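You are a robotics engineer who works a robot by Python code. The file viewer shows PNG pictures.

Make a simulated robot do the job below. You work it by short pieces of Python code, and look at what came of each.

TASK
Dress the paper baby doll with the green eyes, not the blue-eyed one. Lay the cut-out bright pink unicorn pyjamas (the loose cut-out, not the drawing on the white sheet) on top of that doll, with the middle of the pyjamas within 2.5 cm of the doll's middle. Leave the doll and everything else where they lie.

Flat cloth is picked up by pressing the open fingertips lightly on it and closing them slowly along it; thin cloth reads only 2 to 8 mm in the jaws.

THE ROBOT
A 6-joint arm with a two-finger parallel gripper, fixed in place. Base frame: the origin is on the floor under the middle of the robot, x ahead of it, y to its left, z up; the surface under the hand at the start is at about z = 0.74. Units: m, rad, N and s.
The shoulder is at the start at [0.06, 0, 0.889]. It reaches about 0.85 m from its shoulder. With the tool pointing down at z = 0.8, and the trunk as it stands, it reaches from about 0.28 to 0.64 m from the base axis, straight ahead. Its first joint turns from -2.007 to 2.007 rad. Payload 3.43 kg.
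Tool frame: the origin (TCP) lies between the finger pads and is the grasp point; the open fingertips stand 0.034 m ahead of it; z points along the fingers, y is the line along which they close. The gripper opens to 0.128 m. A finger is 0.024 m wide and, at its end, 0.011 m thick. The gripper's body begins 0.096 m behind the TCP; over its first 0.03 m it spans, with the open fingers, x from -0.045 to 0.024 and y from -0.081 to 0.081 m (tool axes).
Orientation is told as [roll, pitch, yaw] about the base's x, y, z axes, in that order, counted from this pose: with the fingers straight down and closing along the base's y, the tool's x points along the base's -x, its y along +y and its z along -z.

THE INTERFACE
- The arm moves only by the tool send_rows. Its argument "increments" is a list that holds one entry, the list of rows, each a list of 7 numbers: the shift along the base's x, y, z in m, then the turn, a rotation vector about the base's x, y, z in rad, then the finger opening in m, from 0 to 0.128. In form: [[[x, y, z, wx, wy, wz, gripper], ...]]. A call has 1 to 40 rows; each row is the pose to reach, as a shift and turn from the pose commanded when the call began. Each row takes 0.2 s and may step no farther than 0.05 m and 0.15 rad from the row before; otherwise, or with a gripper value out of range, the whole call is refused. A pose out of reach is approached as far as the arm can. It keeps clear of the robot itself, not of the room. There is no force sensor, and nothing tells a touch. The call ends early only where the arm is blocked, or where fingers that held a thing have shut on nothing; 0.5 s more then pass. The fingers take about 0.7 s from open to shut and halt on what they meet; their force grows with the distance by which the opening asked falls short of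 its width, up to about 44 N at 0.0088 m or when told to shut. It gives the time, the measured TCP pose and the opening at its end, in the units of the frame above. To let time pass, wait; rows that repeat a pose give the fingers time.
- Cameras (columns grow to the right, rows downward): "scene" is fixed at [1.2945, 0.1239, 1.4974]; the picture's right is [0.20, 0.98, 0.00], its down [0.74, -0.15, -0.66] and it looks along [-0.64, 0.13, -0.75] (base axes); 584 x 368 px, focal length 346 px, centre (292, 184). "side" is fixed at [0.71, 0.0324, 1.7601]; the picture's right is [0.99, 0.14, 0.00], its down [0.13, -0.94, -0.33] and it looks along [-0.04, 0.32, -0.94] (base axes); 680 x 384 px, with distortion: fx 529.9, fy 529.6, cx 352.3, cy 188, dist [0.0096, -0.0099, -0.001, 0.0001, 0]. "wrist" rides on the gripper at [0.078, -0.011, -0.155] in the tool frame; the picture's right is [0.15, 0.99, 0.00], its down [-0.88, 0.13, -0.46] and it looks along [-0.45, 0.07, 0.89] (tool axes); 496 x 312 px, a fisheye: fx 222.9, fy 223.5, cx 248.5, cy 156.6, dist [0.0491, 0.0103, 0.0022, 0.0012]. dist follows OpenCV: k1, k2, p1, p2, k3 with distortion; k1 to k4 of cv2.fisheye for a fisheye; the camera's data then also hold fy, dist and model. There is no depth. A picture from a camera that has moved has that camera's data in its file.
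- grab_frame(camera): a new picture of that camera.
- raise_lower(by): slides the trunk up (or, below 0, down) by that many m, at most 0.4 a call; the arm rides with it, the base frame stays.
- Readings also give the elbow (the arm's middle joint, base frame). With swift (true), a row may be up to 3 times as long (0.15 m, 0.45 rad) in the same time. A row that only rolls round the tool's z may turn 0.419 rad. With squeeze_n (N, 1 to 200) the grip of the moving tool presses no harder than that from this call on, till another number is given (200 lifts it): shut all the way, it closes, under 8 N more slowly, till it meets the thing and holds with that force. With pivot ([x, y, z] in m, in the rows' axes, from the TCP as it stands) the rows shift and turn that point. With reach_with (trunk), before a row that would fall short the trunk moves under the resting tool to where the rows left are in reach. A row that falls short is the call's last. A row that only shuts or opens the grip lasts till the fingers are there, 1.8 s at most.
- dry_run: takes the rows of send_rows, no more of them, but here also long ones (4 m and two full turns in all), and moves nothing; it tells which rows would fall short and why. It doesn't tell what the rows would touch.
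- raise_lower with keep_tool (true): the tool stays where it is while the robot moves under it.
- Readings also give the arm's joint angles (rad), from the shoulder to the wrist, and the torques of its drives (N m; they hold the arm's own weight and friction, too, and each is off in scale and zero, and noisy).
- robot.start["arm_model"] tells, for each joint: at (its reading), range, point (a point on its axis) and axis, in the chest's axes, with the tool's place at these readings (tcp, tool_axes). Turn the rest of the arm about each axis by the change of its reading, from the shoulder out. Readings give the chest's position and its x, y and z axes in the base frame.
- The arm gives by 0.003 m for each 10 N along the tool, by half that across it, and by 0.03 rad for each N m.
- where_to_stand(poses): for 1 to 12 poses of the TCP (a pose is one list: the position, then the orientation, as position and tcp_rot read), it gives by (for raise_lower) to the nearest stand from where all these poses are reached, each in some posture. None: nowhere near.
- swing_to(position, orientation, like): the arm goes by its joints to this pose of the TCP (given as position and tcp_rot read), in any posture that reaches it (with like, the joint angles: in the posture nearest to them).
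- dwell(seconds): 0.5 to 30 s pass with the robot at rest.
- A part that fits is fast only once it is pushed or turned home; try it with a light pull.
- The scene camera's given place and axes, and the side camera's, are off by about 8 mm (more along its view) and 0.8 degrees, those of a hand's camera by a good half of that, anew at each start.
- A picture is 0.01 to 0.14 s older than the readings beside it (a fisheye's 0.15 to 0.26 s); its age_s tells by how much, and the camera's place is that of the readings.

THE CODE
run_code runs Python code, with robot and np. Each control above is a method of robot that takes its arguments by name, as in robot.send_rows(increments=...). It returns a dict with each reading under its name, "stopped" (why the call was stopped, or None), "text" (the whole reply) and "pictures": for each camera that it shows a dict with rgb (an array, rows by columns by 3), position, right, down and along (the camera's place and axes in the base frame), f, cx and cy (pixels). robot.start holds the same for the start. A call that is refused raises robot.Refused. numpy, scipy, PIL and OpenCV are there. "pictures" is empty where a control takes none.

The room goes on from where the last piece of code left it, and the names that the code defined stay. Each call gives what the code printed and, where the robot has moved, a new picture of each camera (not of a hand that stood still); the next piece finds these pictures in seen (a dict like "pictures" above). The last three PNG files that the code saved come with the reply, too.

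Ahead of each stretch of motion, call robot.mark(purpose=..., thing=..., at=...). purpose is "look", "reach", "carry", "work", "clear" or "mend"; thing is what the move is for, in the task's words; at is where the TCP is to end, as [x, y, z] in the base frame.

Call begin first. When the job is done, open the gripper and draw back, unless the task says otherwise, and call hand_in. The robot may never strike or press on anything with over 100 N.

Request:
begin()

```text
The code runs in /workdir/runs/start0.
time_s: 0.0
position: [0.4278, 0.2794, 1.0117]
tcp_rot: [0.0, 0.001, 0.001]
gripper_width: 0.1279
joint angles: [-0.648, 0.581, 0.0, 0.614, 0.0, 1.946, 0.648]
joint torques: [-0.63, -10.16, 0.37, -4.11, 0.13, 0.02, 0.0]
elbow: [0.2124, 0.1147, 1.12]
trunk travel left (down, up): [-0.569, 0.421]
chest position: [0.0007, -0.0002, 0.8891]
chest axes: [[1.0, 0.0, 0.0], [0.0, 1.0, 0.0], [0.0, 0.0, 1.0]]
at 0 s; pictures: scene, wrist, side
```

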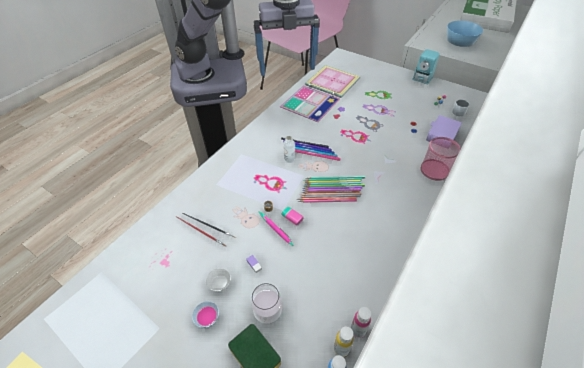

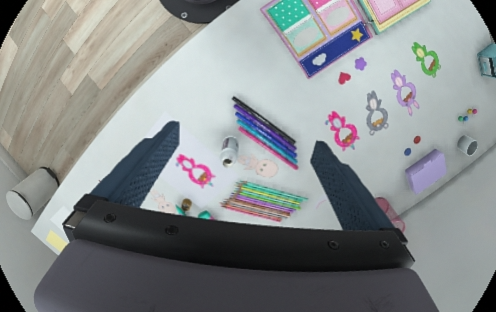

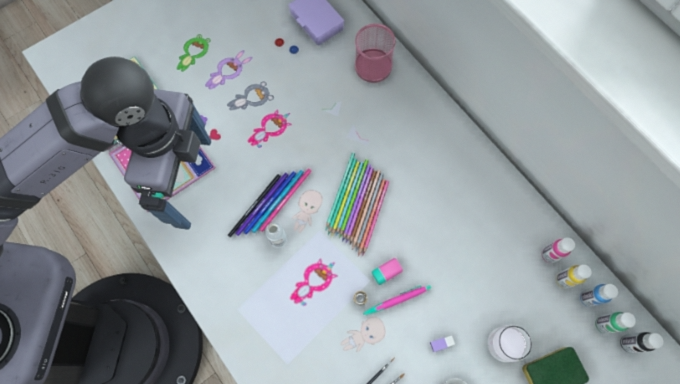

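```python
from PIL import Image
import cv2
S=robot.start
print(S.keys())
print(S['text'])
print(S['arm_model'])
for k,p in S['pictures'].items():
    print(k,{a:b for a,b in p.items() if a!='rgb'})
def crop(p,box,sc,name):
    im=Image.fromarray(p['rgb']).crop(box)
    im=im.resize((im.width*sc,im.height*sc),Image.LANCZOS)
    im.save(name)
P=S['pictures']
crop(P['side'],(160,20,420,260),4,'a.png')
crop(P['side'],(260,170,420,370),6,'b.png')
crop(P['wrist'],(140,40,460,240),4,'c.png')
```

```text
dict_keys(['stopped', 'text', 'time_s', 'position', 'tcp_rot', 'gripper_width', 'joint angles', 'joint torques', 'elbow', 'trunk travel left (down, up)', 'chest position', 'chest axes', 'pictures', 'arm_model'])
time_s: 0.0
position: [0.4278, 0.2794, 1.0117]
tcp_rot: [0.0, 0.001, 0.001]
gripper_width: 0.1279
joint angles: [-0.648, 0.581, 0.0, 0.614, 0.0, 1.946, 0.648]
joint torques: [-0.63, -10.16, 0.37, -4.11, 0.13, 0.02, 0.0]
elbow: [0.2124, 0.1147, 1.12]
trunk travel left (down, up): [-0.569, 0.421]
chest position: [0.0007, -0.0002, 0.8891]
chest axes: [[1.0, 0.0, 0.0], [0.0, 1.0, 0.0], [0.0, 0.0, 1.0]]
{'at': [-0.64787, 0.5805, 0.0, 0.61453, 0.0, 1.94639, 0.64787], 'range': [[-1.95477, 1.95477], [-0.31416, 2.70526], [0.0, 0.0], [0.03491, 2.56563], [-2.86234, 2.86234], [-2.00713, 2.00713], [-3.00197, 3.00197]], 'point': [[0.06, 0.0, -0.1], [0.06, 0.0, 0.0], [0.099, 0.0295, 0.0745], [0.2132, 0.116, 0.2292], [0.2749, 0.1627, 0.2973], [0.4277, 0.2783, 0.3729], [0.4277, 0.2783, 0.3029]], 'axis': [[0.0, 0.0, -1.0], [-0.6035, 0.7973, 0.0], [0.0, 0.0, 0.0], [-0.6035, 0.7973, 0.0], [0.7417, 0.5615, 0.3669], [-0.6035, 0.7973, 0.0], [0.0001, 0.0, -1.0]], 'slides': [False, False, False, False, False, False, False], 'tcp': [0.4277, 0.2783, 0.1219], 'tool_axes': [[-1.0, 0.0, -0.0001], [0.0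, 1.0, 0.0], [0.0001, 0.0, -1.0]]}
scene {'position': array([1.2945, 0.1239, 1.4974]), 'right': array([0.1997, 0.9799, 0.    ]), 'down': array([ 0.7395, -0.1507, -0.6561]), 'along': array([-0.6428,  0.131 , -0.7547]), 'f': 346.4, 'cx': 292.0, 'cy': 184.0, 'age_s': 0.106}
wrist {'position': array([0.3482, 0.2671, 1.1669]), 'right': array([-1.467e-01,  9.892e-01,  4.000e-04]), 'down': array([0.8808, 0.1304, 0.4552]), 'along': array([ 0.4502,  0.0671, -0.8904]), 'f': 222.9, 'cx': 248.5, 'cy': 156.6, 'fy': 223.5, 'dist': array([0.0491, 0.0103, 0.0022, 0.0012]), 'model': 'fisheye', 'age_s': 0.202}
side {'position': array([0.71  , 0.0324, 1.7601]), 'right': array([0.9905, 0.1375, 0.    ]), 'down': array([ 0.1299, -0.936 , -0.3272]), 'along': array([-0.045 ,  0.3241, -0.945 ]), 'f': 529.9, 'cx': 352.3, 'cy': 188.0, 'fy': 529.6, 'dist': array([ 0.0096, -0.0099, -0.001 ,  0.0001,  0.    ]), 'model': 'radial', 'age_s': 0.122}
at 0 s; pictures: a.png, b.png, c.png
```

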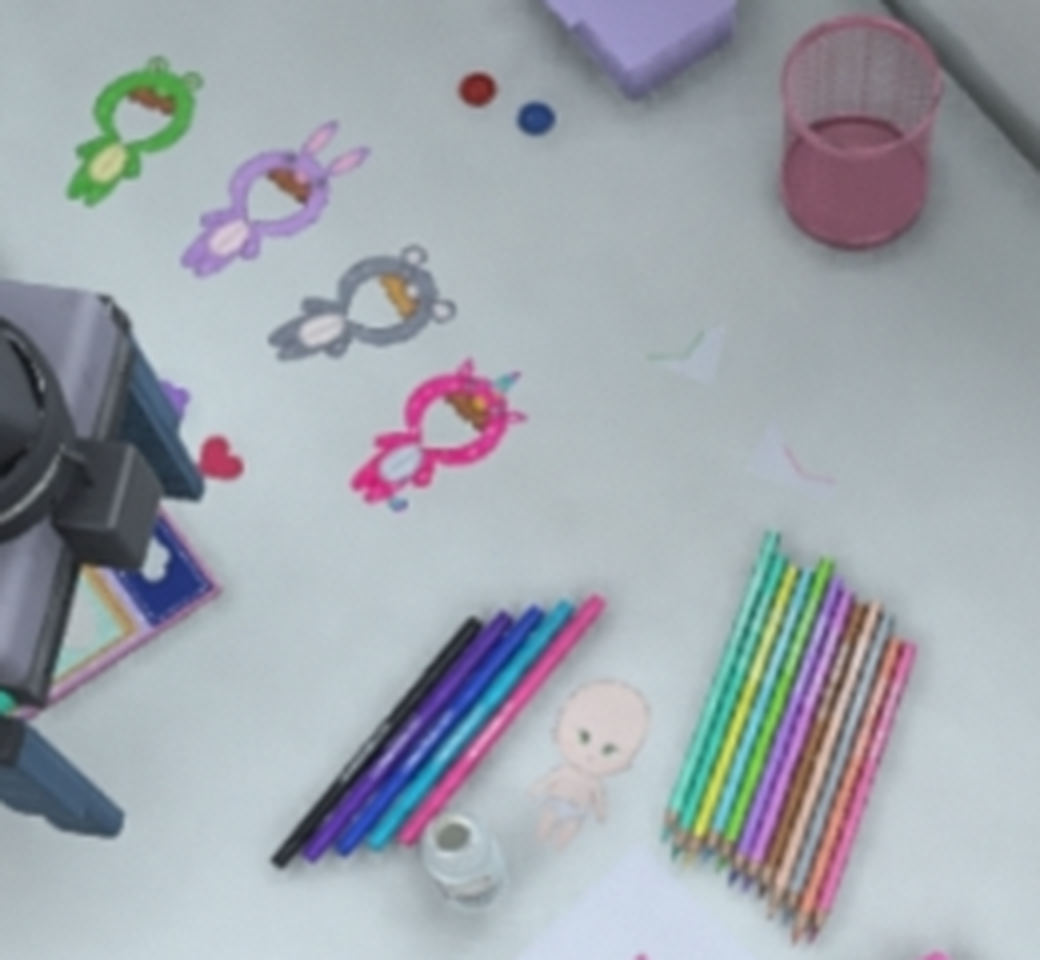

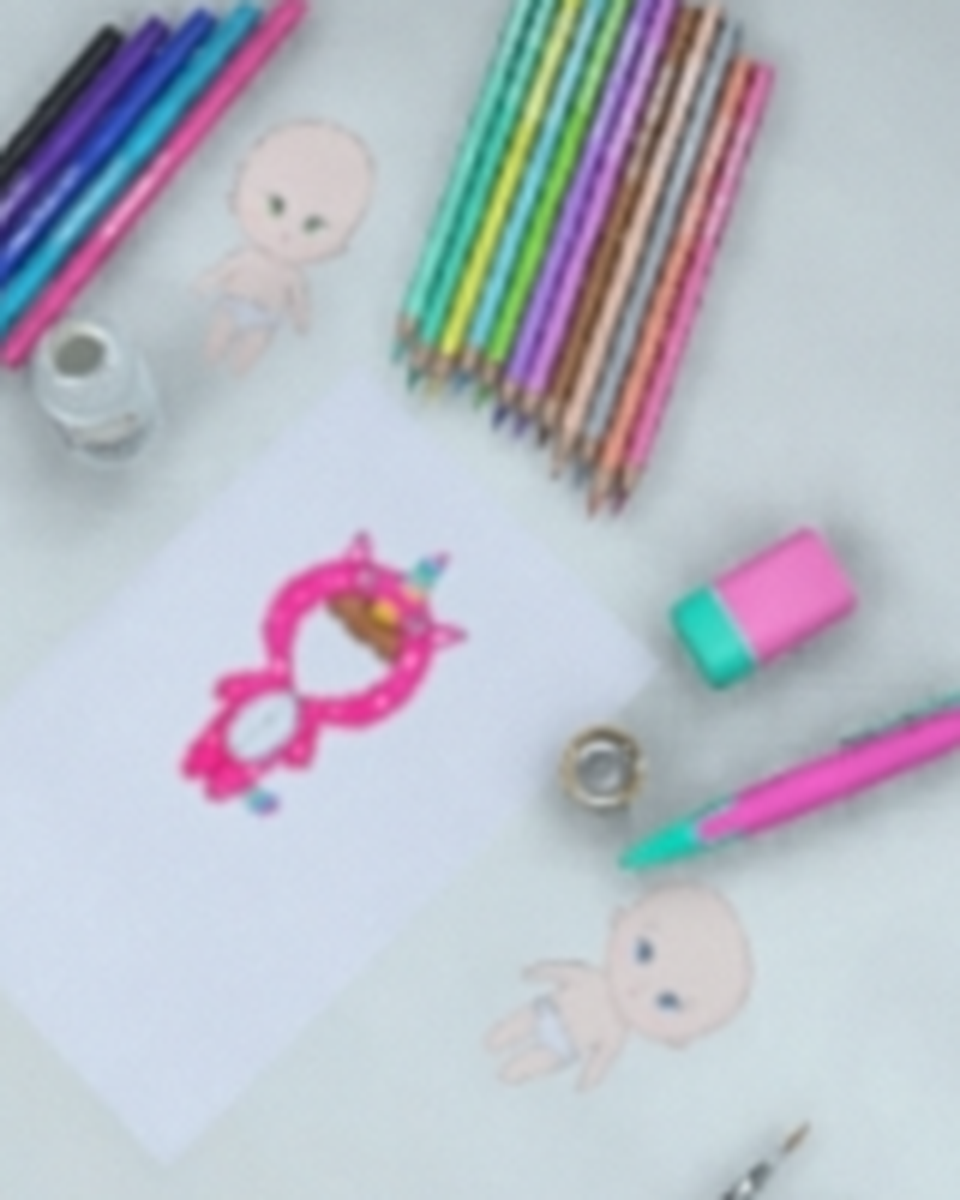

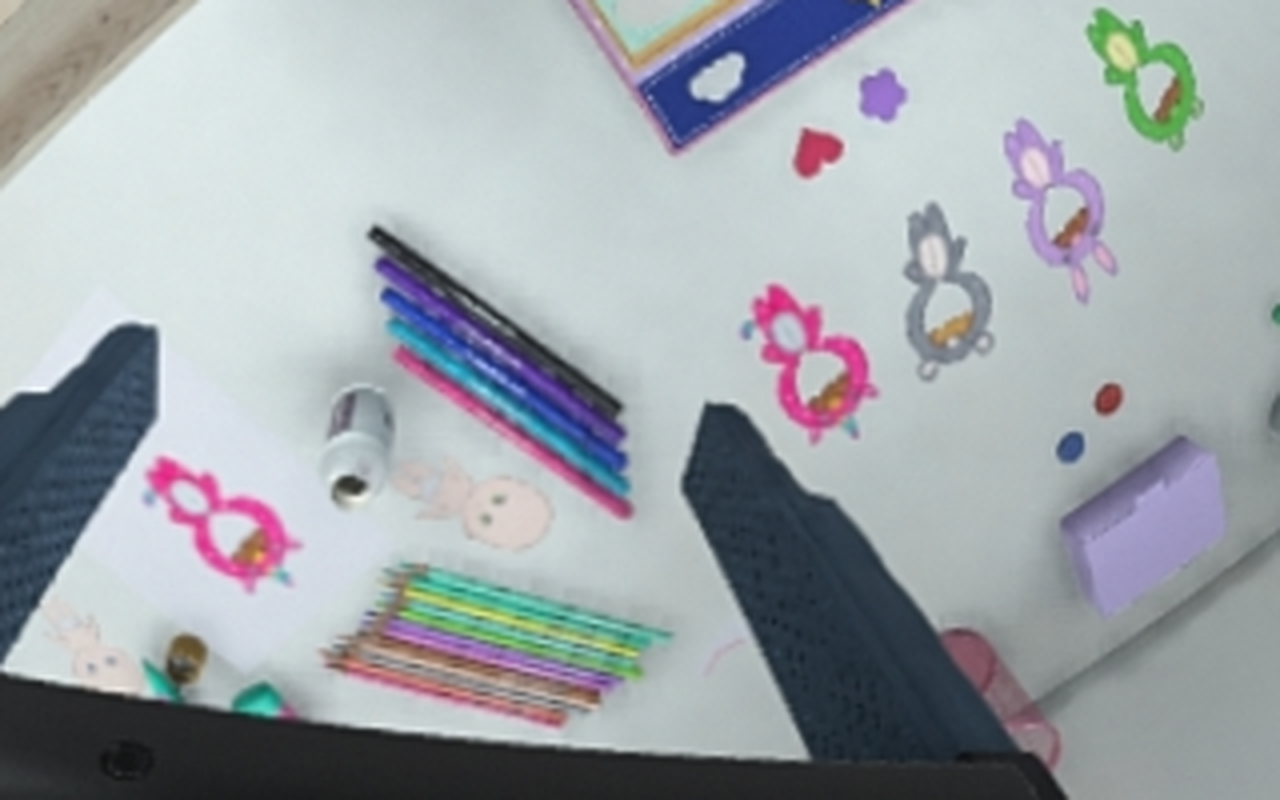

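```python
def K(p): return np.array([[p['f'],0,p['cx']],[0,p.get('fy',p['f']),p['cy']],[0,0,1.]])
def Rm(p): return np.array([p['right'],p['down'],p['along']]).T
def ray(p,uv):
    uv=np.array(uv,float).reshape(-1,1,2)
    if p.get('model')=='fisheye': n=cv2.fisheye.undistortPoints(uv,K(p),np.array(p['dist'],float))
    elif 'dist' in p: n=cv2.undistortPoints(uv,K(p),np.array(p['dist'],float))
    else: n=cv2.undistortPoints(uv,K(p),None)
    n=n.reshape(-1,2); d=np.c_[n,np.ones(len(n))]@Rm(p).T
    return d/np.linalg.norm(d,axis=1,keepdims=True)
def onz(p,uv,z=0.74):
    d=ray(p,uv); o=np.array(p['position']); return o+d*((z-o[2])/d[:,2:3])
def proj(p,X):
    X=np.array(X,float).reshape(-1,3); c=(X-p['position'])@Rm(p)
    if p.get('model')=='fisheye': uv,_=cv2.fisheye.projectPoints(c.reshape(-1,1,3),np.zeros(3),np.zeros(3),K(p),np.array(p['dist'],float))
    else: uv,_=cv2.projectPoints(c,np.zeros(3),np.zeros(3),K(p),np.array(p['dist'],float) if 'dist' in p else None)
    return uv.reshape(-1,2)
def tri(obs):
    A=np.zeros((3,3));b=np.zeros(3)
    for p,uv in obs:
        d=ray(p,uv)[0];M=np.eye(3)-np.outer(d,d);A+=M;b+=M@p['position']
    X=np.linalg.solve(A,b)
    return X,[np.round(proj(p,X)[0]-uv,1) for p,uv in obs]
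def ortho(p,x0,x1,y0,y1,z=0.74,res=0.0004,grid=0.02,name=None):
    # x to the right, y up
    xs=np.arange(x0,x1,res);ys=np.arange(y1,y0,-res)
    X,Y=np.meshgrid(xs,ys)
    uv=proj(p,np.c_[X.ravel(),Y.ravel(),np.full(X.size,z)]).astype(np.float32)
    im=cv2.remap(np.ascontiguousarray(p['rgb']),uv[:,0].reshape(X.shape),uv[:,1].reshape(X.shape),cv2.INTER_CUBIC)
    raw=im.copy()
    if grid:
        o=im.copy()
        for x in np.arange(np.ceil(x0/grid)*grid,x1,grid):
            c=int(round((x-x0)/res));cv2.line(o,(c,0),(c,im.shape[0]),(0,0,0),1)
        for y in np.arange(np.ceil(y0/grid)*grid,y1,grid):
            r=int(round((y1-y)/res));cv2.line(o,(0,r),(im.shape[1],r),(0,0,0),1)
        im=cv2.addWeighted(o,0.22,im,0.78,0)
        for x in np.arange(np.ceil(x0/grid)*grid,x1,grid):
            c=int(round((x-x0)/res));cv2.putText(im,'%.2f'%x,(c+1,12),0,0.4,(0,0,0),1)
        for y in np.arange(np.ceil(y0/grid)*grid,y1,grid):
            r=int(round((y1-y)/res));cv2.putText(im,'%.2f'%y,(0,r-2),0,0.4,(0,0,0),1)
    if name: Image.fromarray(im).save(name)
    return raw,im
for k in P: ortho(P[k],0.38,0.78,0.18,0.62,res=0.0005,name='o_'+k+'.png')
```

```text
at 0 s; pictures: o_scene.png, o_wrist.png, o_side.png
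```

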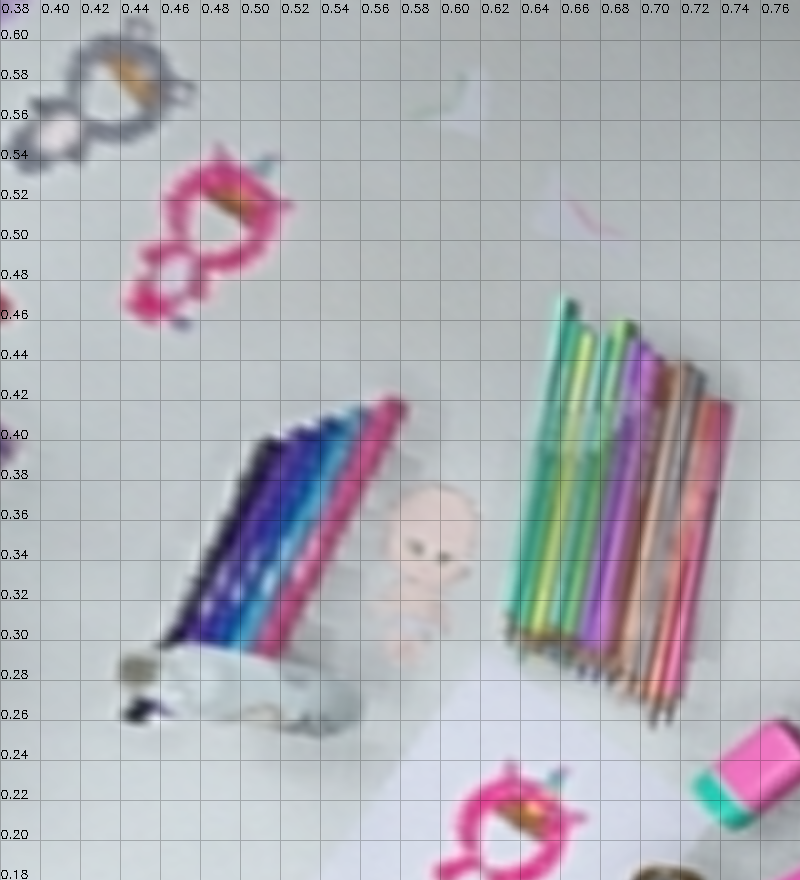

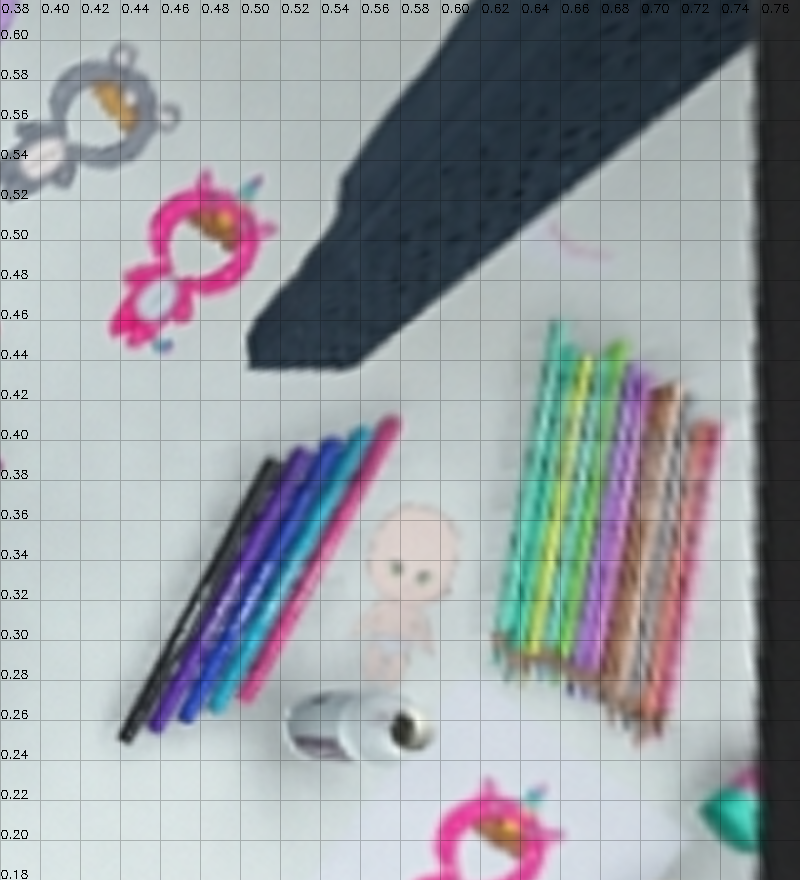

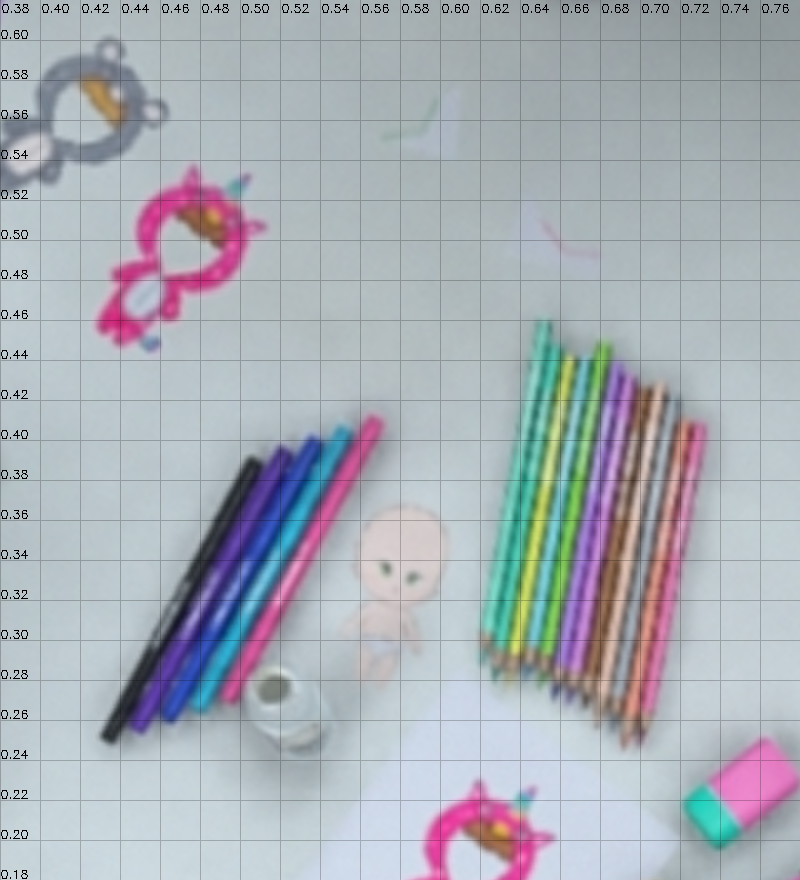

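```python
y1=np.radians(49);y2=np.radians(77)
r=robot.where_to_stand(poses=[[0.465,0.478,0.77,0,0,y1],[0.485,0.50,0.77,0,0,y1],[0.485,0.50,0.88,0,0,y1],[0.585,0.335,0.77,0,0,y2],[0.585,0.335,0.88,0,0,y2]])
print(r['text'])
# triangulate a few features from ortho coordinates
def o2uv(k,c,r): return proj(P[k],[0.38+c*0.0005,0.62-r*0.0005,0.74])[0]
for n,f in {'tail':dict(scene=(181,323),wrist=(163,347),side=(150,344)),'eyeL':dict(scene=(418,548),wrist=(397,568),side=(386,569)),'bottle top':dict(scene=(137,670),wrist=(408,731),side=(274,688))}.items():
    print(n,tri([(P[k],o2uv(k,*v)) for k,v in f.items()]))
crop(P['scene'],(230,0,400,190),5,'a.png')
```

```text
by: None
tail (array([0.45978687, 0.45431408, 0.73214969]), [array([-2.4, -0.1]), array([ 2.4, -1.3]), array([ 3.4, -0.9])])
eyeL (array([0.57850073, 0.34093329, 0.73309902]), [array([-2.6, -0.6]), array([ 2. , -1.2]), array([ 3.4, -1.2])])
bottle top (array([0.53647689, 0.26042821, 0.82165072]), [array([-2.6, -0.4]), array([ 2.1, -0.9]), array([ 2.6, -1.8])])
at 0 s; pictures: scene, wrist, side, a.png
```

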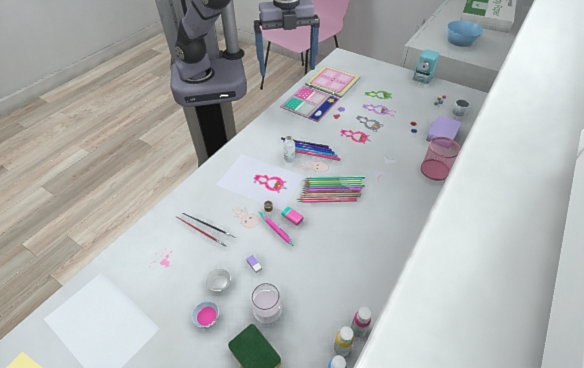

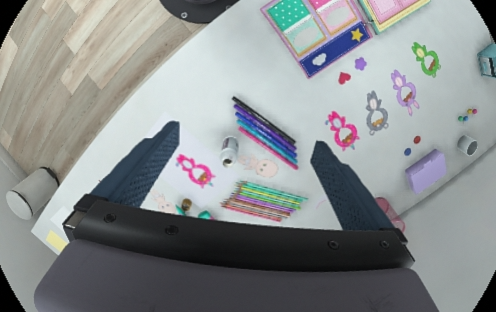

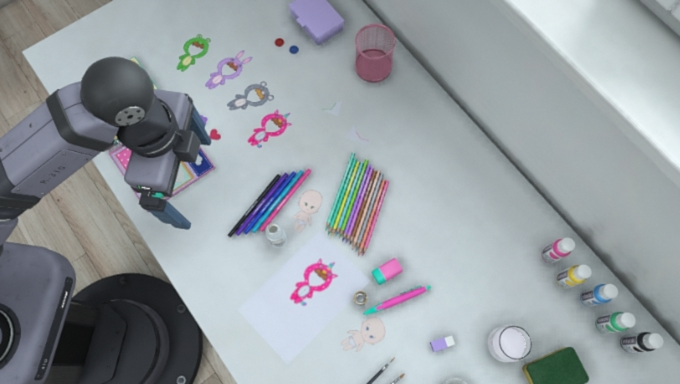

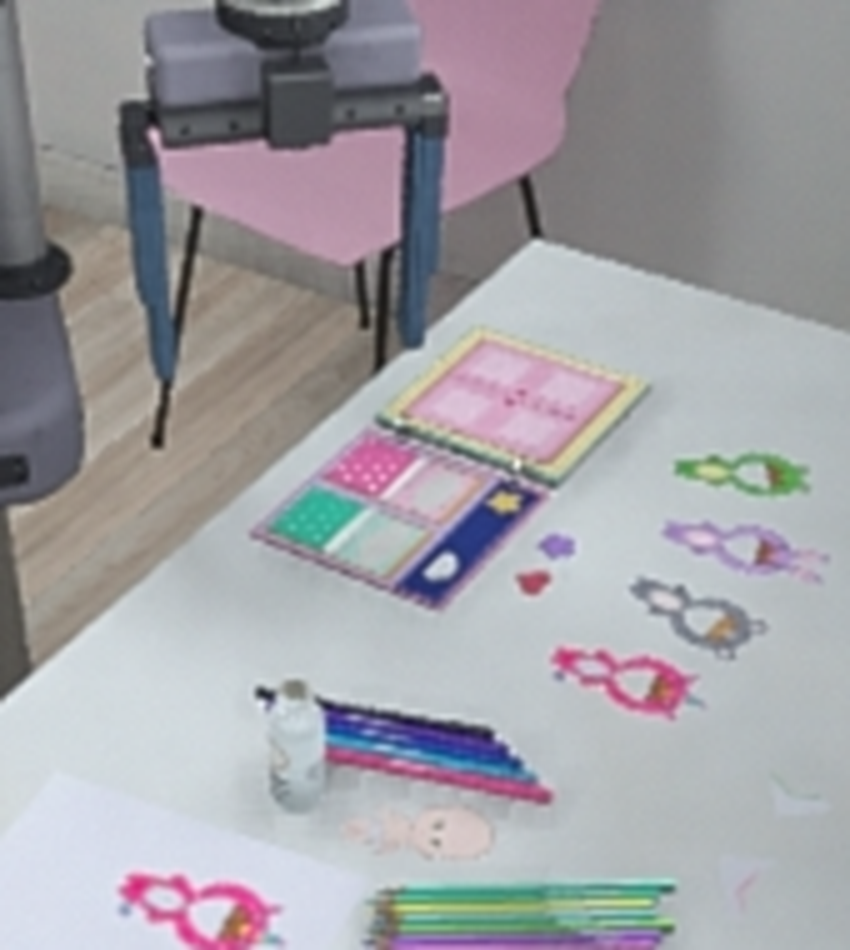

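```python
from scipy.spatial.transform import Rotation as Rot, Slerp
R0=np.diag([-1.,1,-1])
def Rrel(rpy): return Rot.from_euler('xyz',rpy)
def tool_axes(rpy): return Rrel(rpy).as_matrix()@R0
def pose_tip(tip,yaw,lean,roll=0):
    rpy=[np.radians(roll),-np.radians(lean),np.radians(yaw)]
    A=tool_axes(rpy); return np.array(tip)-0.034*A[:,2],rpy
print(tool_axes(pose_tip([0,0,0],49,10)[1]))
for lean in [3,4,5,6,7,8,10,12,14]:
    out=[]
    for tip,yaw in [([0.465,0.478,0.74],49),([0.48,0.495,0.74],49),([0.58,0.315,0.74],77)]:
        p,rpy=pose_tip(tip,yaw,lean)
        out.append(robot.where_to_stand(poses=[list(map(float,p))+list(map(float,rpy))])['text'])
    print(lean,out)
p0=np.array(S['position']);r0=S['tcp_rot']
for lean in [0,7,10]:
    p,rpy=pose_tip([0.465,0.478,0.74],49,lean)
    row=list(p-p0)+list((Rrel(rpy)*Rrel(r0).inv()).as_rotvec())+[0.06]
    print(lean,robot.dry_run(increments=[[list(map(float,row))]])['text'])
```

```text
[[-0.64609202 -0.75470958  0.11392345]
 [-0.74324385  0.65605903  0.13105394]
 [-0.17364818  0.         -0.98480775]]
3 ['by: None', 'by: None', 'by: None']
4 ['by: None', 'by: None', 'by: None']
5 ['by: None', 'by: None', 'by: None']
6 ['by: None', 'by: None', 'by: None']
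7 ['by: None', 'by: None', 'by: None']
8 ['by: None', 'by: None', 'by: None']
10 ['by: None', 'by: None', 'by: None']
12 ['by: 0.1', 'by: None', 'by: 0.1']
14 ['by: 0.1', 'by: None', 'by: 0.1']
0 would fall short: row 1 (row 1: the arm is stretched; short by 0.11 m and 0.297 rad; no clear posture reaches the last pose from here; it does with the tool turned by [0.524, 0.035, 0.0] rad about the base axes; with reach_with the robot looks for a place from which the rows are in reach)
7 every row is in reach
10 every row is in reach
at 0 s; pictures: scene, wrist, side
```

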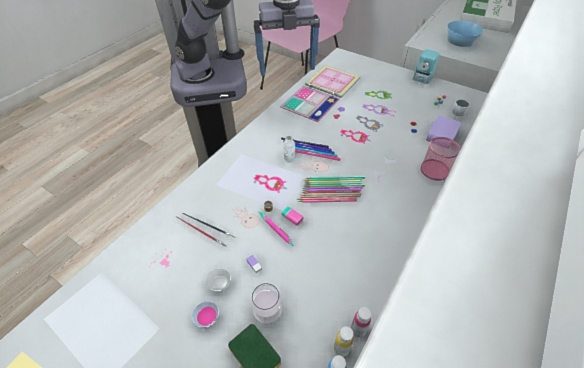

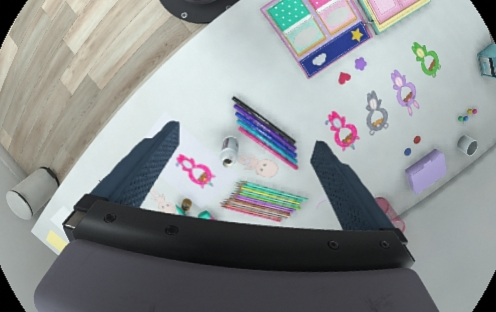

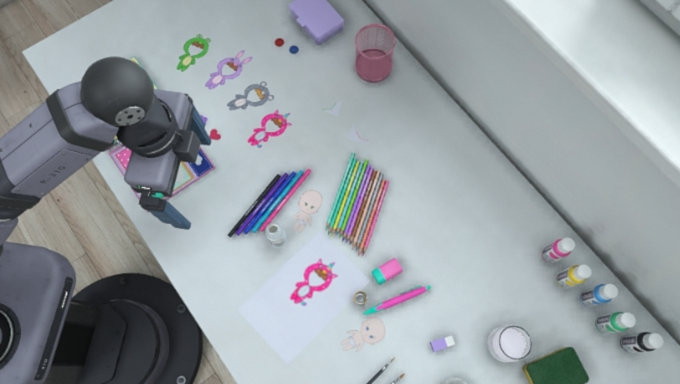

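```python
w=P['wrist']
A0=tool_axes(S['tcp_rot'])
def to_tool_plane(p,st,uv,y):
    A=tool_axes(st['tcp_rot']);o=(p['position']-np.array(st['position']))@A;d=ray(p,uv)@A
    return o+d*((y-o[1])/d[:,1:2])
crop(w,(60,110,200,240),7,'a.png');crop(w,(295,130,425,260),7,'b.png')
c2=lambda x,y:(140+x/4-0.5,40+y/4-0.5)
print(np.round(to_tool_plane(w,S,[c2(158,328),c2(158,415),c2(0,668)],-0.064),4))
print(np.round(to_tool_plane(w,S,[c2(705,404),c2(682,485),c2(810,758)],0.064),4))
crop(P['side'],(110,80,230,240),6,'c.png')
```

```text
[[ 0.0127 -0.064   0.0271]
 [-0.009  -0.064   0.0285]
 [-0.0099 -0.064  -0.0611]]
[[ 0.0084  0.064   0.0383]
 [-0.0137  0.064   0.0378]
 [-0.0142  0.064  -0.0564]]
at 0 s; pictures: a.png, b.png, c.png
```

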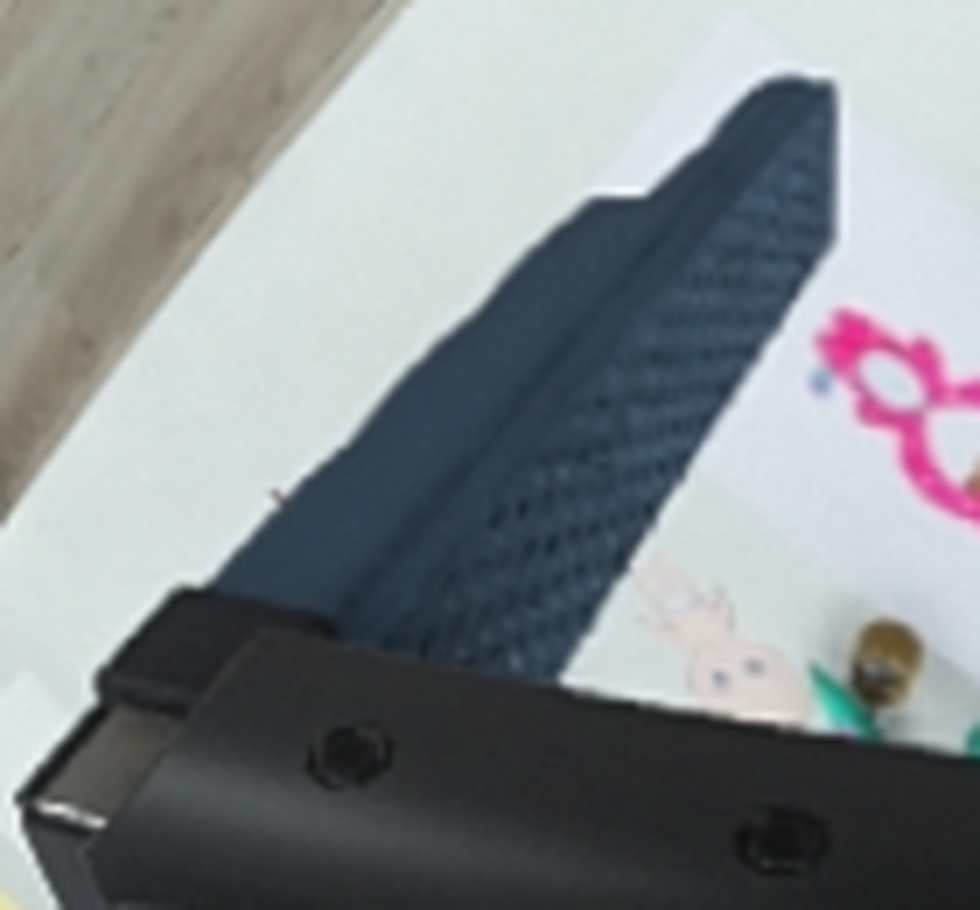

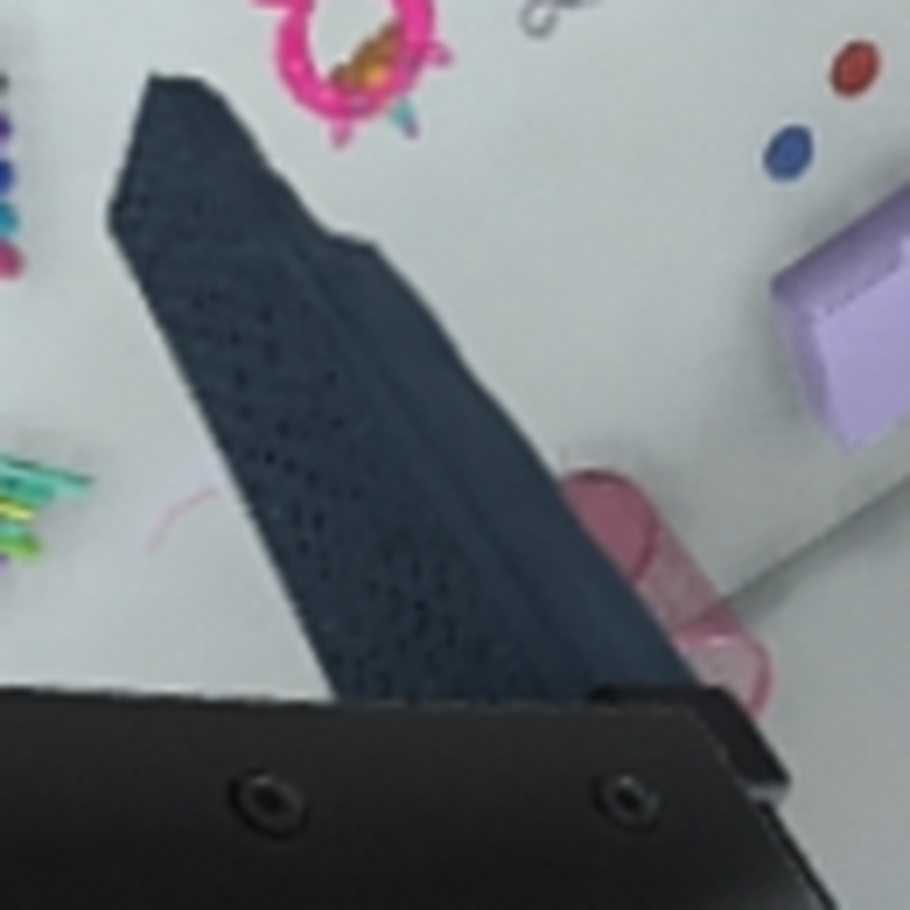

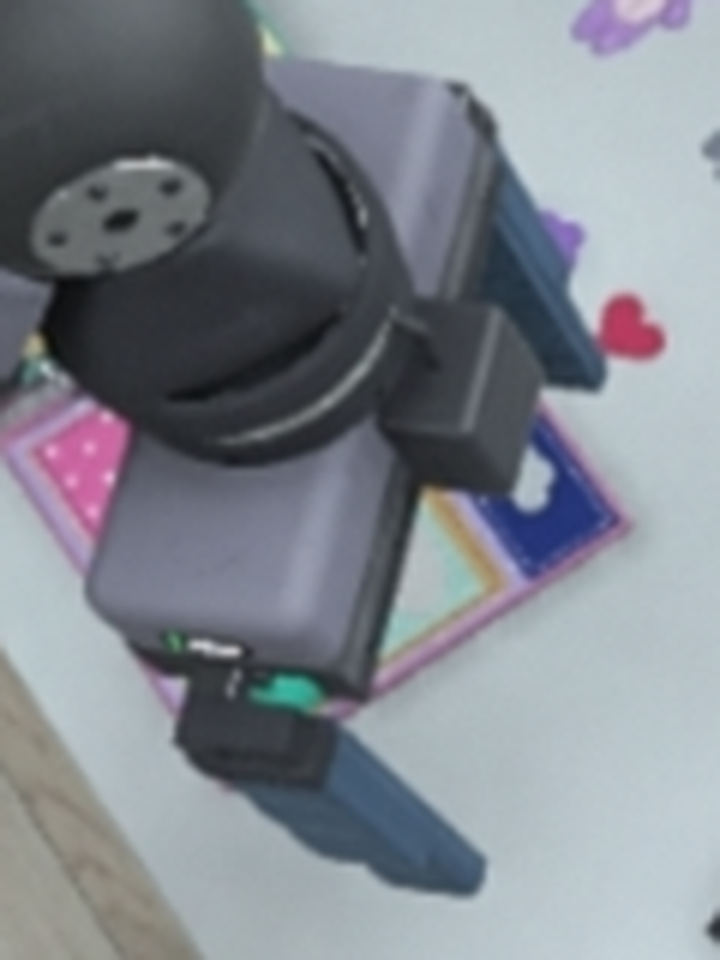

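```python
def rows_to(cur,way,step=0.03,rstep=0.12):
    # cur=(p,rpy,g); way=list of (p,rpy,g,n)
    p0,r0,g0=cur;Ra=Rrel(r0);rows=[];pa,Rp,ga=np.array(p0),Ra,g0
    for p,rpy,g,n in way:
        Rb=Rrel(rpy);sl=Slerp([0,1],Rot.concatenate([Rp,Rb]))
        for i in range(1,n+1):
            t=i/n;s=0.5*t+0.5*(3*t*t-2*t**3)
            s=min(s,1.0)
            rows.append([float(v) for v in list(pa+(p-pa)*s-p0)+list((sl(s)*Ra.inv()).as_rotvec())+[ga+(g-ga)*s]])
        pa,Rp,ga=np.array(p),Rb,g
    return rows
ph,rh=pose_tip([0.464,0.477,0.79],49,9)
robot.mark(purpose='reach',thing='cut-out bright pink unicorn pyjamas',at=[float(v) for v in pose_tip([0.464,0.477,0.742],49,9)[0]])
r=robot.raise_lower(by=0.13,keep_tool=True);print(r['text'])
cur=(np.array(r['position']),r['tcp_rot'],0.128)
rows=rows_to(cur,[(ph,rh,0.06,11)])
d=robot.dry_run(increments=[rows]);print(d['text'])
if 'every row' in d['text']:
    r1=robot.send_rows(increments=[rows]);print(r1['text']);cur=(ph,rh,0.06)
print(ph,rh)
```

```text
time_s: 2.5
position: [0.4269, 0.2776, 1.0107]
tcp_rot: [0.0, 0.001, 0.001]
gripper_width: 0.1279
joint angles: [-0.648, 0.433, 0.0, 1.295, 0.0, 1.414, 0.648]
joint torques: [-0.71, -10.65, -0.1, -4.95, 0.1, 0.16, -0.01]
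elbow: [0.1839, 0.0935, 1.2757]
trunk travel left (down, up): [-0.699, 0.291]
chest position: [0.0007, 0.0007, 1.0198]
chest axes: [[1.0, 0.0, 0.0001], [0.0, 1.0, 0.0001], [-0.0001, -0.0001, 1.0]]
every row is in reach
time_s: 5.2
position: [0.4604, 0.474, 0.8234]
tcp_rot: [0.002, -0.155, 0.857]
gripper_width: 0.0599
joint angles: [-0.869, 1.1, 0.0, 0.756, 0.0, 1.129, 0.016]
joint torques: [-0.18, -14.63, 0.11, -4.86, 0.19, -0.24, -0.09]
elbow: [0.2417, 0.2133, 1.1211]
joints allow a turn about the tool's z of: [2.967, -2.967]
trunk travel left (down, up): [-0.699, 0.291]
chest position: [0.0007, 0.0008, 1.0196]
chest axes: [[1.0, 0.0, 0.0001], [0.0, 1.0, 0.0], [-0.0001, 0.0, 1.0]]
[0.46051057 0.47298587 0.8235814 ] [np.float64(0.0), np.float64(-0.15707963267948966), np.float64(0.8552113334772214)]
at 5 s; pictures: scene, wrist, side
```

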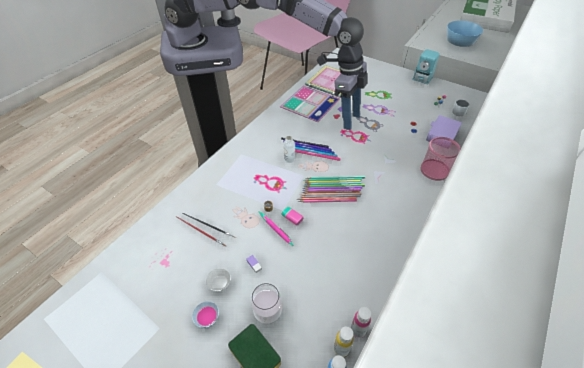

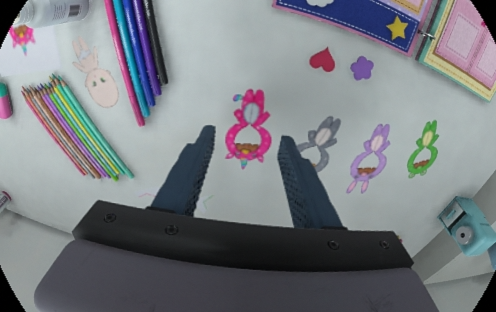

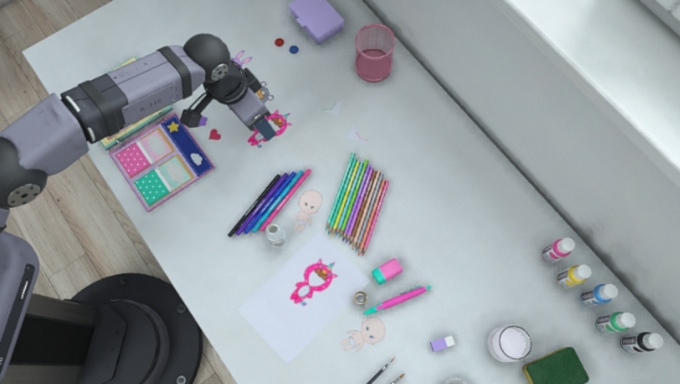

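```python
def avg(cam,n=6):
    fr=[robot.grab_frame(camera=cam)['pictures'][cam] for i in range(n)]
    p=dict(fr[-1]);p['rgb']=np.mean([f['rgb'] for f in fr],axis=0).round().astype(np.uint8);return p
W1=avg('wrist');SC1=avg('scene',3);SD1=avg('side',3)
print({a:b for a,b in W1.items() if a!='rgb'})
crop(W1,(190,75,310,185),9,'a.png')
ortho(W1,0.38,0.78,0.18,0.62,res=0.0005,name='b.png')
ortho(W1,0.40,0.55,0.42,0.56,res=0.00016,grid=0.01,name='c.png');
```

```text
{'position': array([0.4017, 0.3894, 0.9661]), 'right': array([-0.8412,  0.5404, -0.0208]), 'down': array([0.4272, 0.6875, 0.5872]), 'along': array([ 0.3317,  0.485 , -0.8091]), 'f': 222.9, 'cx': 248.5, 'cy': 156.6, 'fy': 223.5, 'dist': array([0.0491, 0.0103, 0.0022, 0.0012]), 'model': 'fisheye', 'age_s': 0.207}
at 5 s; pictures: a.png, b.png, c.png
```

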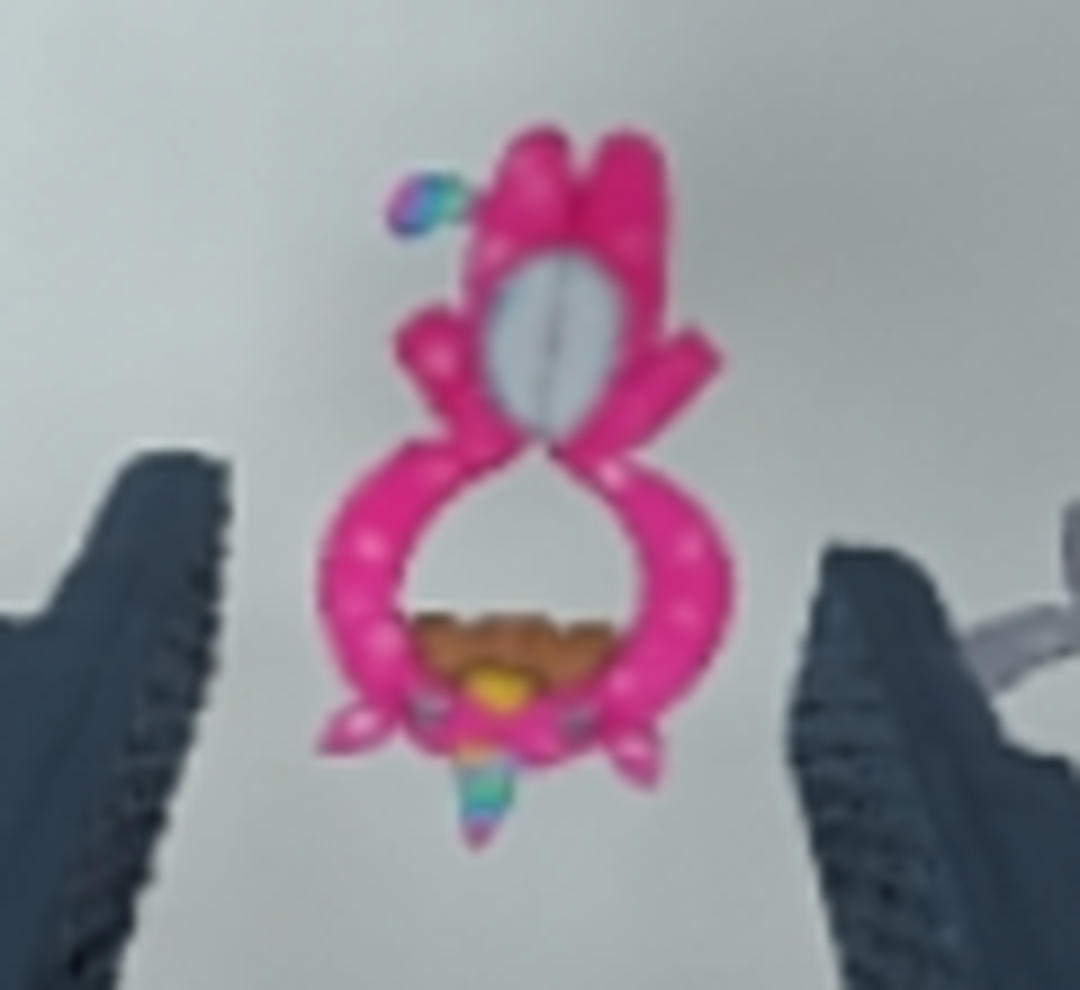

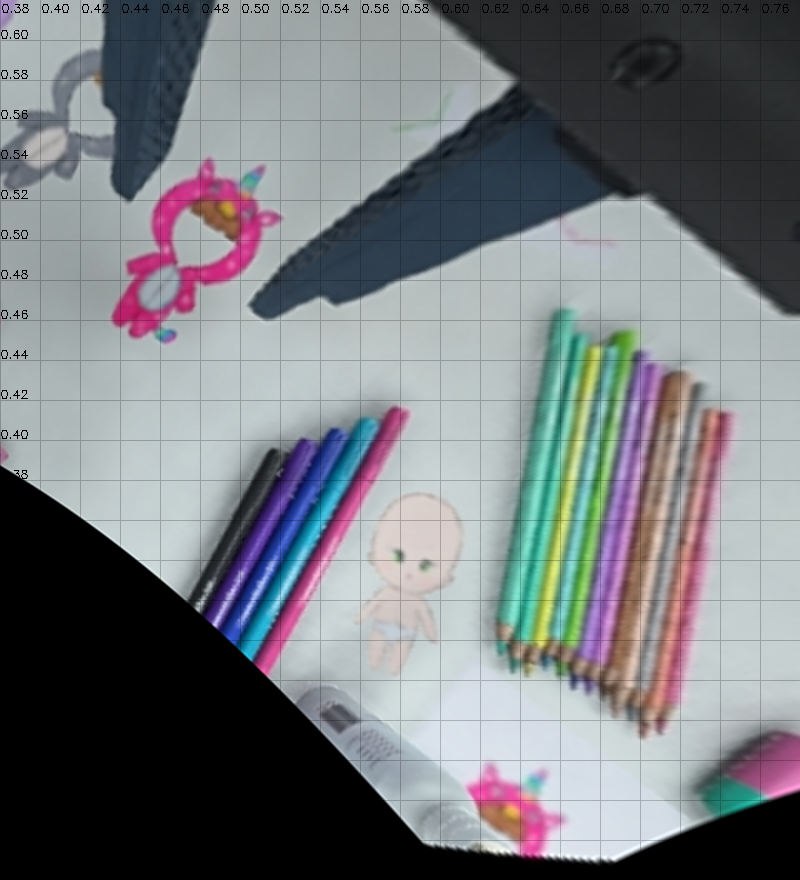

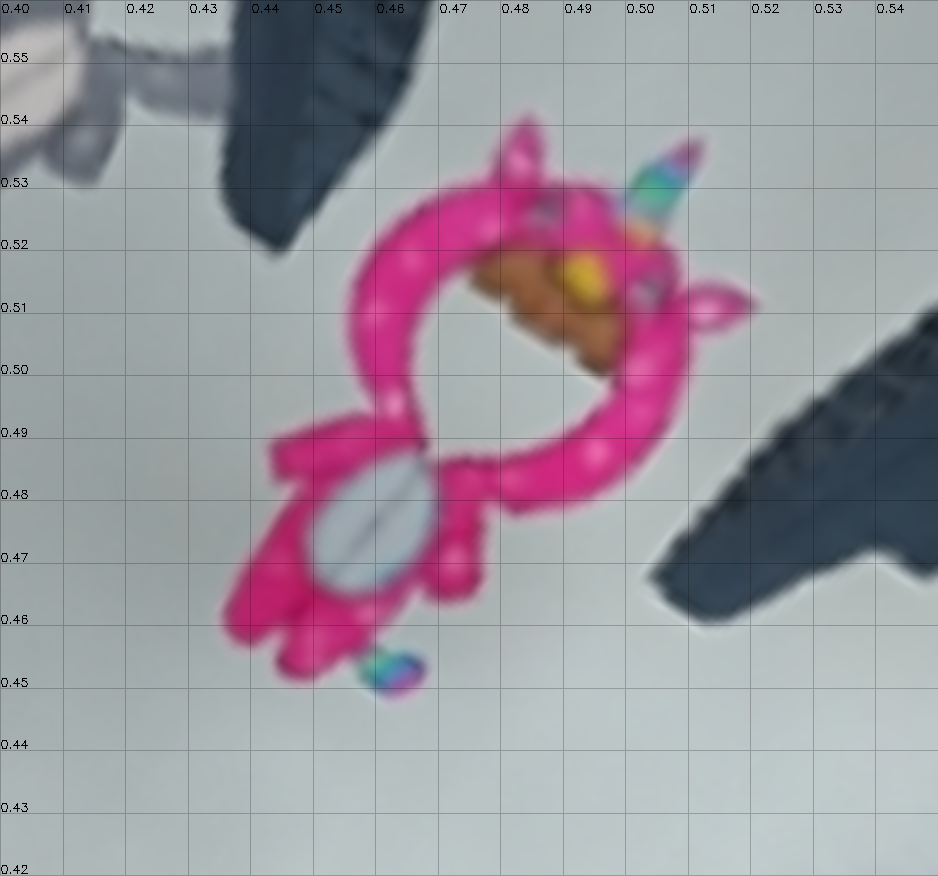

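```python
from scipy.optimize import least_squares
sd=P['side']
feats={'pinkhead':(276,123,0.02),'pinkbody':(258,137,0.016),'greybody':(238,102,0.016),'lilachead':(231,66,0.022),'lilacbody':(215,80,0.016),'greenhead':(197,46,0.022),'greenbody':(186,62,0.016),'heart':(215,134.5,0.016),'flower':(202.5,120,0.016),'dollface':(309,205,0.016),'drawtop':(323,270,0.02),'greyhead':(258,93,0.02),'drawbody':(301,293,0.018)}
def patch(p,c,h,res=0.0004):
    return ortho(p,c[0]-h,c[0]+h-1e-9,c[1]-h+1e-9,c[1]+h,res=res,grid=0)[0]
def chroma(im):
    f=cv2.GaussianBlur(im.astype(np.float32),(0,0),1.5);s=f.sum(2,keepdims=True)+1
    return np.ascontiguousarray(f/s*600+s*0.2,dtype=np.float32)
def match(ref,p,c,h,sr=0.022,res=0.0004):
    a=chroma(patch(ref,c,h));b=chroma(patch(p,c,h+sr))
    m=cv2.matchTemplate(b,a,cv2.TM_CCOEFF_NORMED);i,j=np.unravel_index(m.argmax(),m.shape)
    if min(i,j)==0 or i==m.shape[0]-1 or j==m.shape[1]-1: return None,0
    f=lambda l,c_,r:0.5*(l-r)/(l-2*c_+r)
    dj=j+f(*m[i,j-1:j+2]);di=i+f(*m[i-1:i+2,j])
    return np.array([dj*res-sr,-(di*res-sr),0]),m[i,j]
views={'w0':(P['wrist'],S),'w1':(W1,r1),'scene':(P['scene'],None)}
OBS=[];FX={}
for n,(u,v,h) in feats.items():
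    ref=SD1 if n in('heart','flower') else sd
    if n=='flower': ref=P['wrist']
    c=onz(sd,(u,v))[0]
    if n=='flower': c=onz(ref,(360,63))[0]
    FX[n]=c
    if n!='flower': OBS.append((n,'side',proj(sd,c)[0]))
    s=n
    for k,(p,st) in views.items():
        d,q=match(ref,p,c,h)
        s+='  %s %s %.2f'%(k,None if d is None else np.round(d[:2]*1000,1),q)
        if q>0.8: OBS.append((n,k,proj(p,c+d)[0]))
    print(s)
```

```text
pinkhead  w0 [ 5.8 -1.6] 0.99  w1 [7.3 4. ] 0.98  scene [14.4 10.3] 0.94
pinkbody  w0 [ 6.3 -1.2] 0.99  w1 [7.7 4.1] 0.96  scene [15.1 10. ] 0.90
greybody  w0 [ 7.1 -2.1] 0.99  w1 [8.3 3.2] 0.98  scene [14.5 10.1] 0.96
lilachead  w0 [ 7.1 -3.3] 0.99  w1 [7.9 2.3] 0.99  scene [13.7 10.4] 0.94
lilacbody  w0 [ 7.7 -3.2] 0.98  w1 [8.4 2.1] 0.97  scene [14.7 10. ] 0.89
greenhead  w0 [ 8.5 -4.4] 0.99  w1 [8.9 1.4] 0.99  scene [14.   9.3] 0.88
greenbody  w0 [ 8.6 -3.9] 0.99  w1 [9.1 1.4] 0.99  scene [14.8  9.9] 0.88
heart  w0 [ 7.8 -1.5] 0.99  w1 [9.1 3.5] 0.97  scene [15.   9.5] 0.93
flower  w0 [-0. -0.] 1.00  w1 [1.4 4.9] 0.96  scene [ 6.9 11.1] 0.94
dollface  w0 [5.3 0.3] 0.97  w1 [6.6 6.4] 0.97  scene [15.4  9.9] 0.94
drawtop  w0 [5.  1.3] 0.99  w1 [6.1 9.2] 0.95  scene [16. 10.] 0.98
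greyhead  w0 [ 6.4 -2.4] 0.99  w1 [3.7 2.2] 0.45  scene [14.3 10.4] 0.95
drawbody  w0 [5.3 1.7] 0.99  w1 [21.6 14.5] 0.07  scene [16.6  9.9] 0.95
at 5 s; pictures: none, as the robot has not moved
```

```python
def corr(p,x):
    R=Rm(p);q=dict(p);R2=R@Rot.from_rotvec(x[3:6]).as_matrix()
    q['position']=np.array(p['position'])+R@x[:3];q['right'],q['down'],q['along']=R2.T;return q
def cc(box,sc,x,y): return np.array([box[0]+x/sc-0.5,box[1]+y/sc-0.5])
# finger tip corners: (view, side sign, x sign, opening, uv)
FING=[('w0',-1,1,0.1279,cc((60,110),7,836,80)),('w0',-1,-1,0.1279,cc((60,110),7,836,240)),
      ('w0',1,1,0.1279,cc((295,130),7,151,73)),('w0',1,-1,0.1279,cc((295,130),7,107,218)),
      ('w1',-1,1,0.0599,cc((190,75),9,232,458)),('w1',1,1,0.0599,cc((190,75),9,826,540)),('w1',1,-1,0.0599,cc((190,75),9,785,730))]
cams={'w0':P['wrist'],'w1':W1,'scene':P['scene'],'side':sd};states={'w0':S,'w1':r1}
names=list(FX)
def unpack(x): return x[:6],x[6:12],x[12:18],x[18],x[19:22],x[22:].reshape(-1,2)
def res(x):
    xw,xs,xd,z,fg,pts=unpack(x);out=[]
    C={k:corr(p,xw if k[0]=='w' else xs if k=='scene' else xd) for k,p in cams.items()}
    for n,k,uv in OBS: out+=list((proj(C[k],list(pts[names.index(n)])+[z])[0]-uv)/0.3)
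    for k,sy,sx,g,uv in FING:
        st=states[k];X=np.array(st['position'])+tool_axes(st['tcp_rot'])@[sx*(0.0115+fg[0]),sy*(g/2+fg[1]),0.034+fg[2]]
        out+=list((proj(C[k],X)[0]-uv)/0.5)
    out+=list(xw[:3]/0.004)+list(xw[3:]/0.007)+list(xs[:3]/0.008)+list(xs[3:]/0.012)+list(xd[:3]/0.008)+list(xd[3:]/0.012)+[(z-0.74)/0.005]+list(fg/0.0006)
    return np.array(out)
x0=np.r_[np.zeros(18),0.74,np.zeros(3),np.array([FX[n][:2] for n in names]).ravel()]
sol=least_squares(res,x0,x_scale=0.001);xw,xs,xd,zt,fg,pts=unpack(sol.x)
sg=np.sqrt(np.diag(np.linalg.inv(sol.jac.T@sol.jac)))
print(sol.cost,len(sol.fun),np.round(xw,4),np.round(xs,4),np.round(xd,4),zt,sg[18],fg)
for n,p in zip(names,pts):print(n,np.round(p,4))
W1c=corr(W1,xw)
ortho(W1c,0.40,0.55,0.42,0.56,z=zt,res=0.00016,grid=0.01,name='c.png');
ortho(W1c,0.50,0.65,0.25,0.39,z=zt,res=0.00016,grid=0.01,name='b.png');
ortho(corr(SD1,xd),0.50,0.65,0.23,0.39,z=zt,res=0.00016,grid=0.01,name='a.png');
```

```text
32.58280647266467 134 [ 0.001  -0.0008 -0.0073 -0.0018  0.0026  0.0006] [-0.0023 -0.0051  0.0041  0.0034 -0.0063  0.0029] [ 0.0028  0.0014 -0.0007  0.0046  0.0018 -0.0044] 0.7424029736265373 0.0014167785565334565 [ 2.79939355e-06  1.88537006e-03 -1.95179316e-04]
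pinkhead [0.4848 0.5077]
pinkbody [0.4534 0.4701]
greybody [0.3944 0.5454]
lilachead [0.3599 0.6309]
lilacbody [0.3329 0.591 ]
greenhead [0.2735 0.6703]
greenbody [0.2591 0.6263]
heart [0.3627 0.4626]
flower [0.324  0.4897]
dollface [0.5847 0.3374]
drawtop [0.6334 0.212 ]
greyhead [0.4324 0.573 ]
drawbody [0.5986 0.1618]
at 5 s; pictures: c.png, b.png, a.png
```

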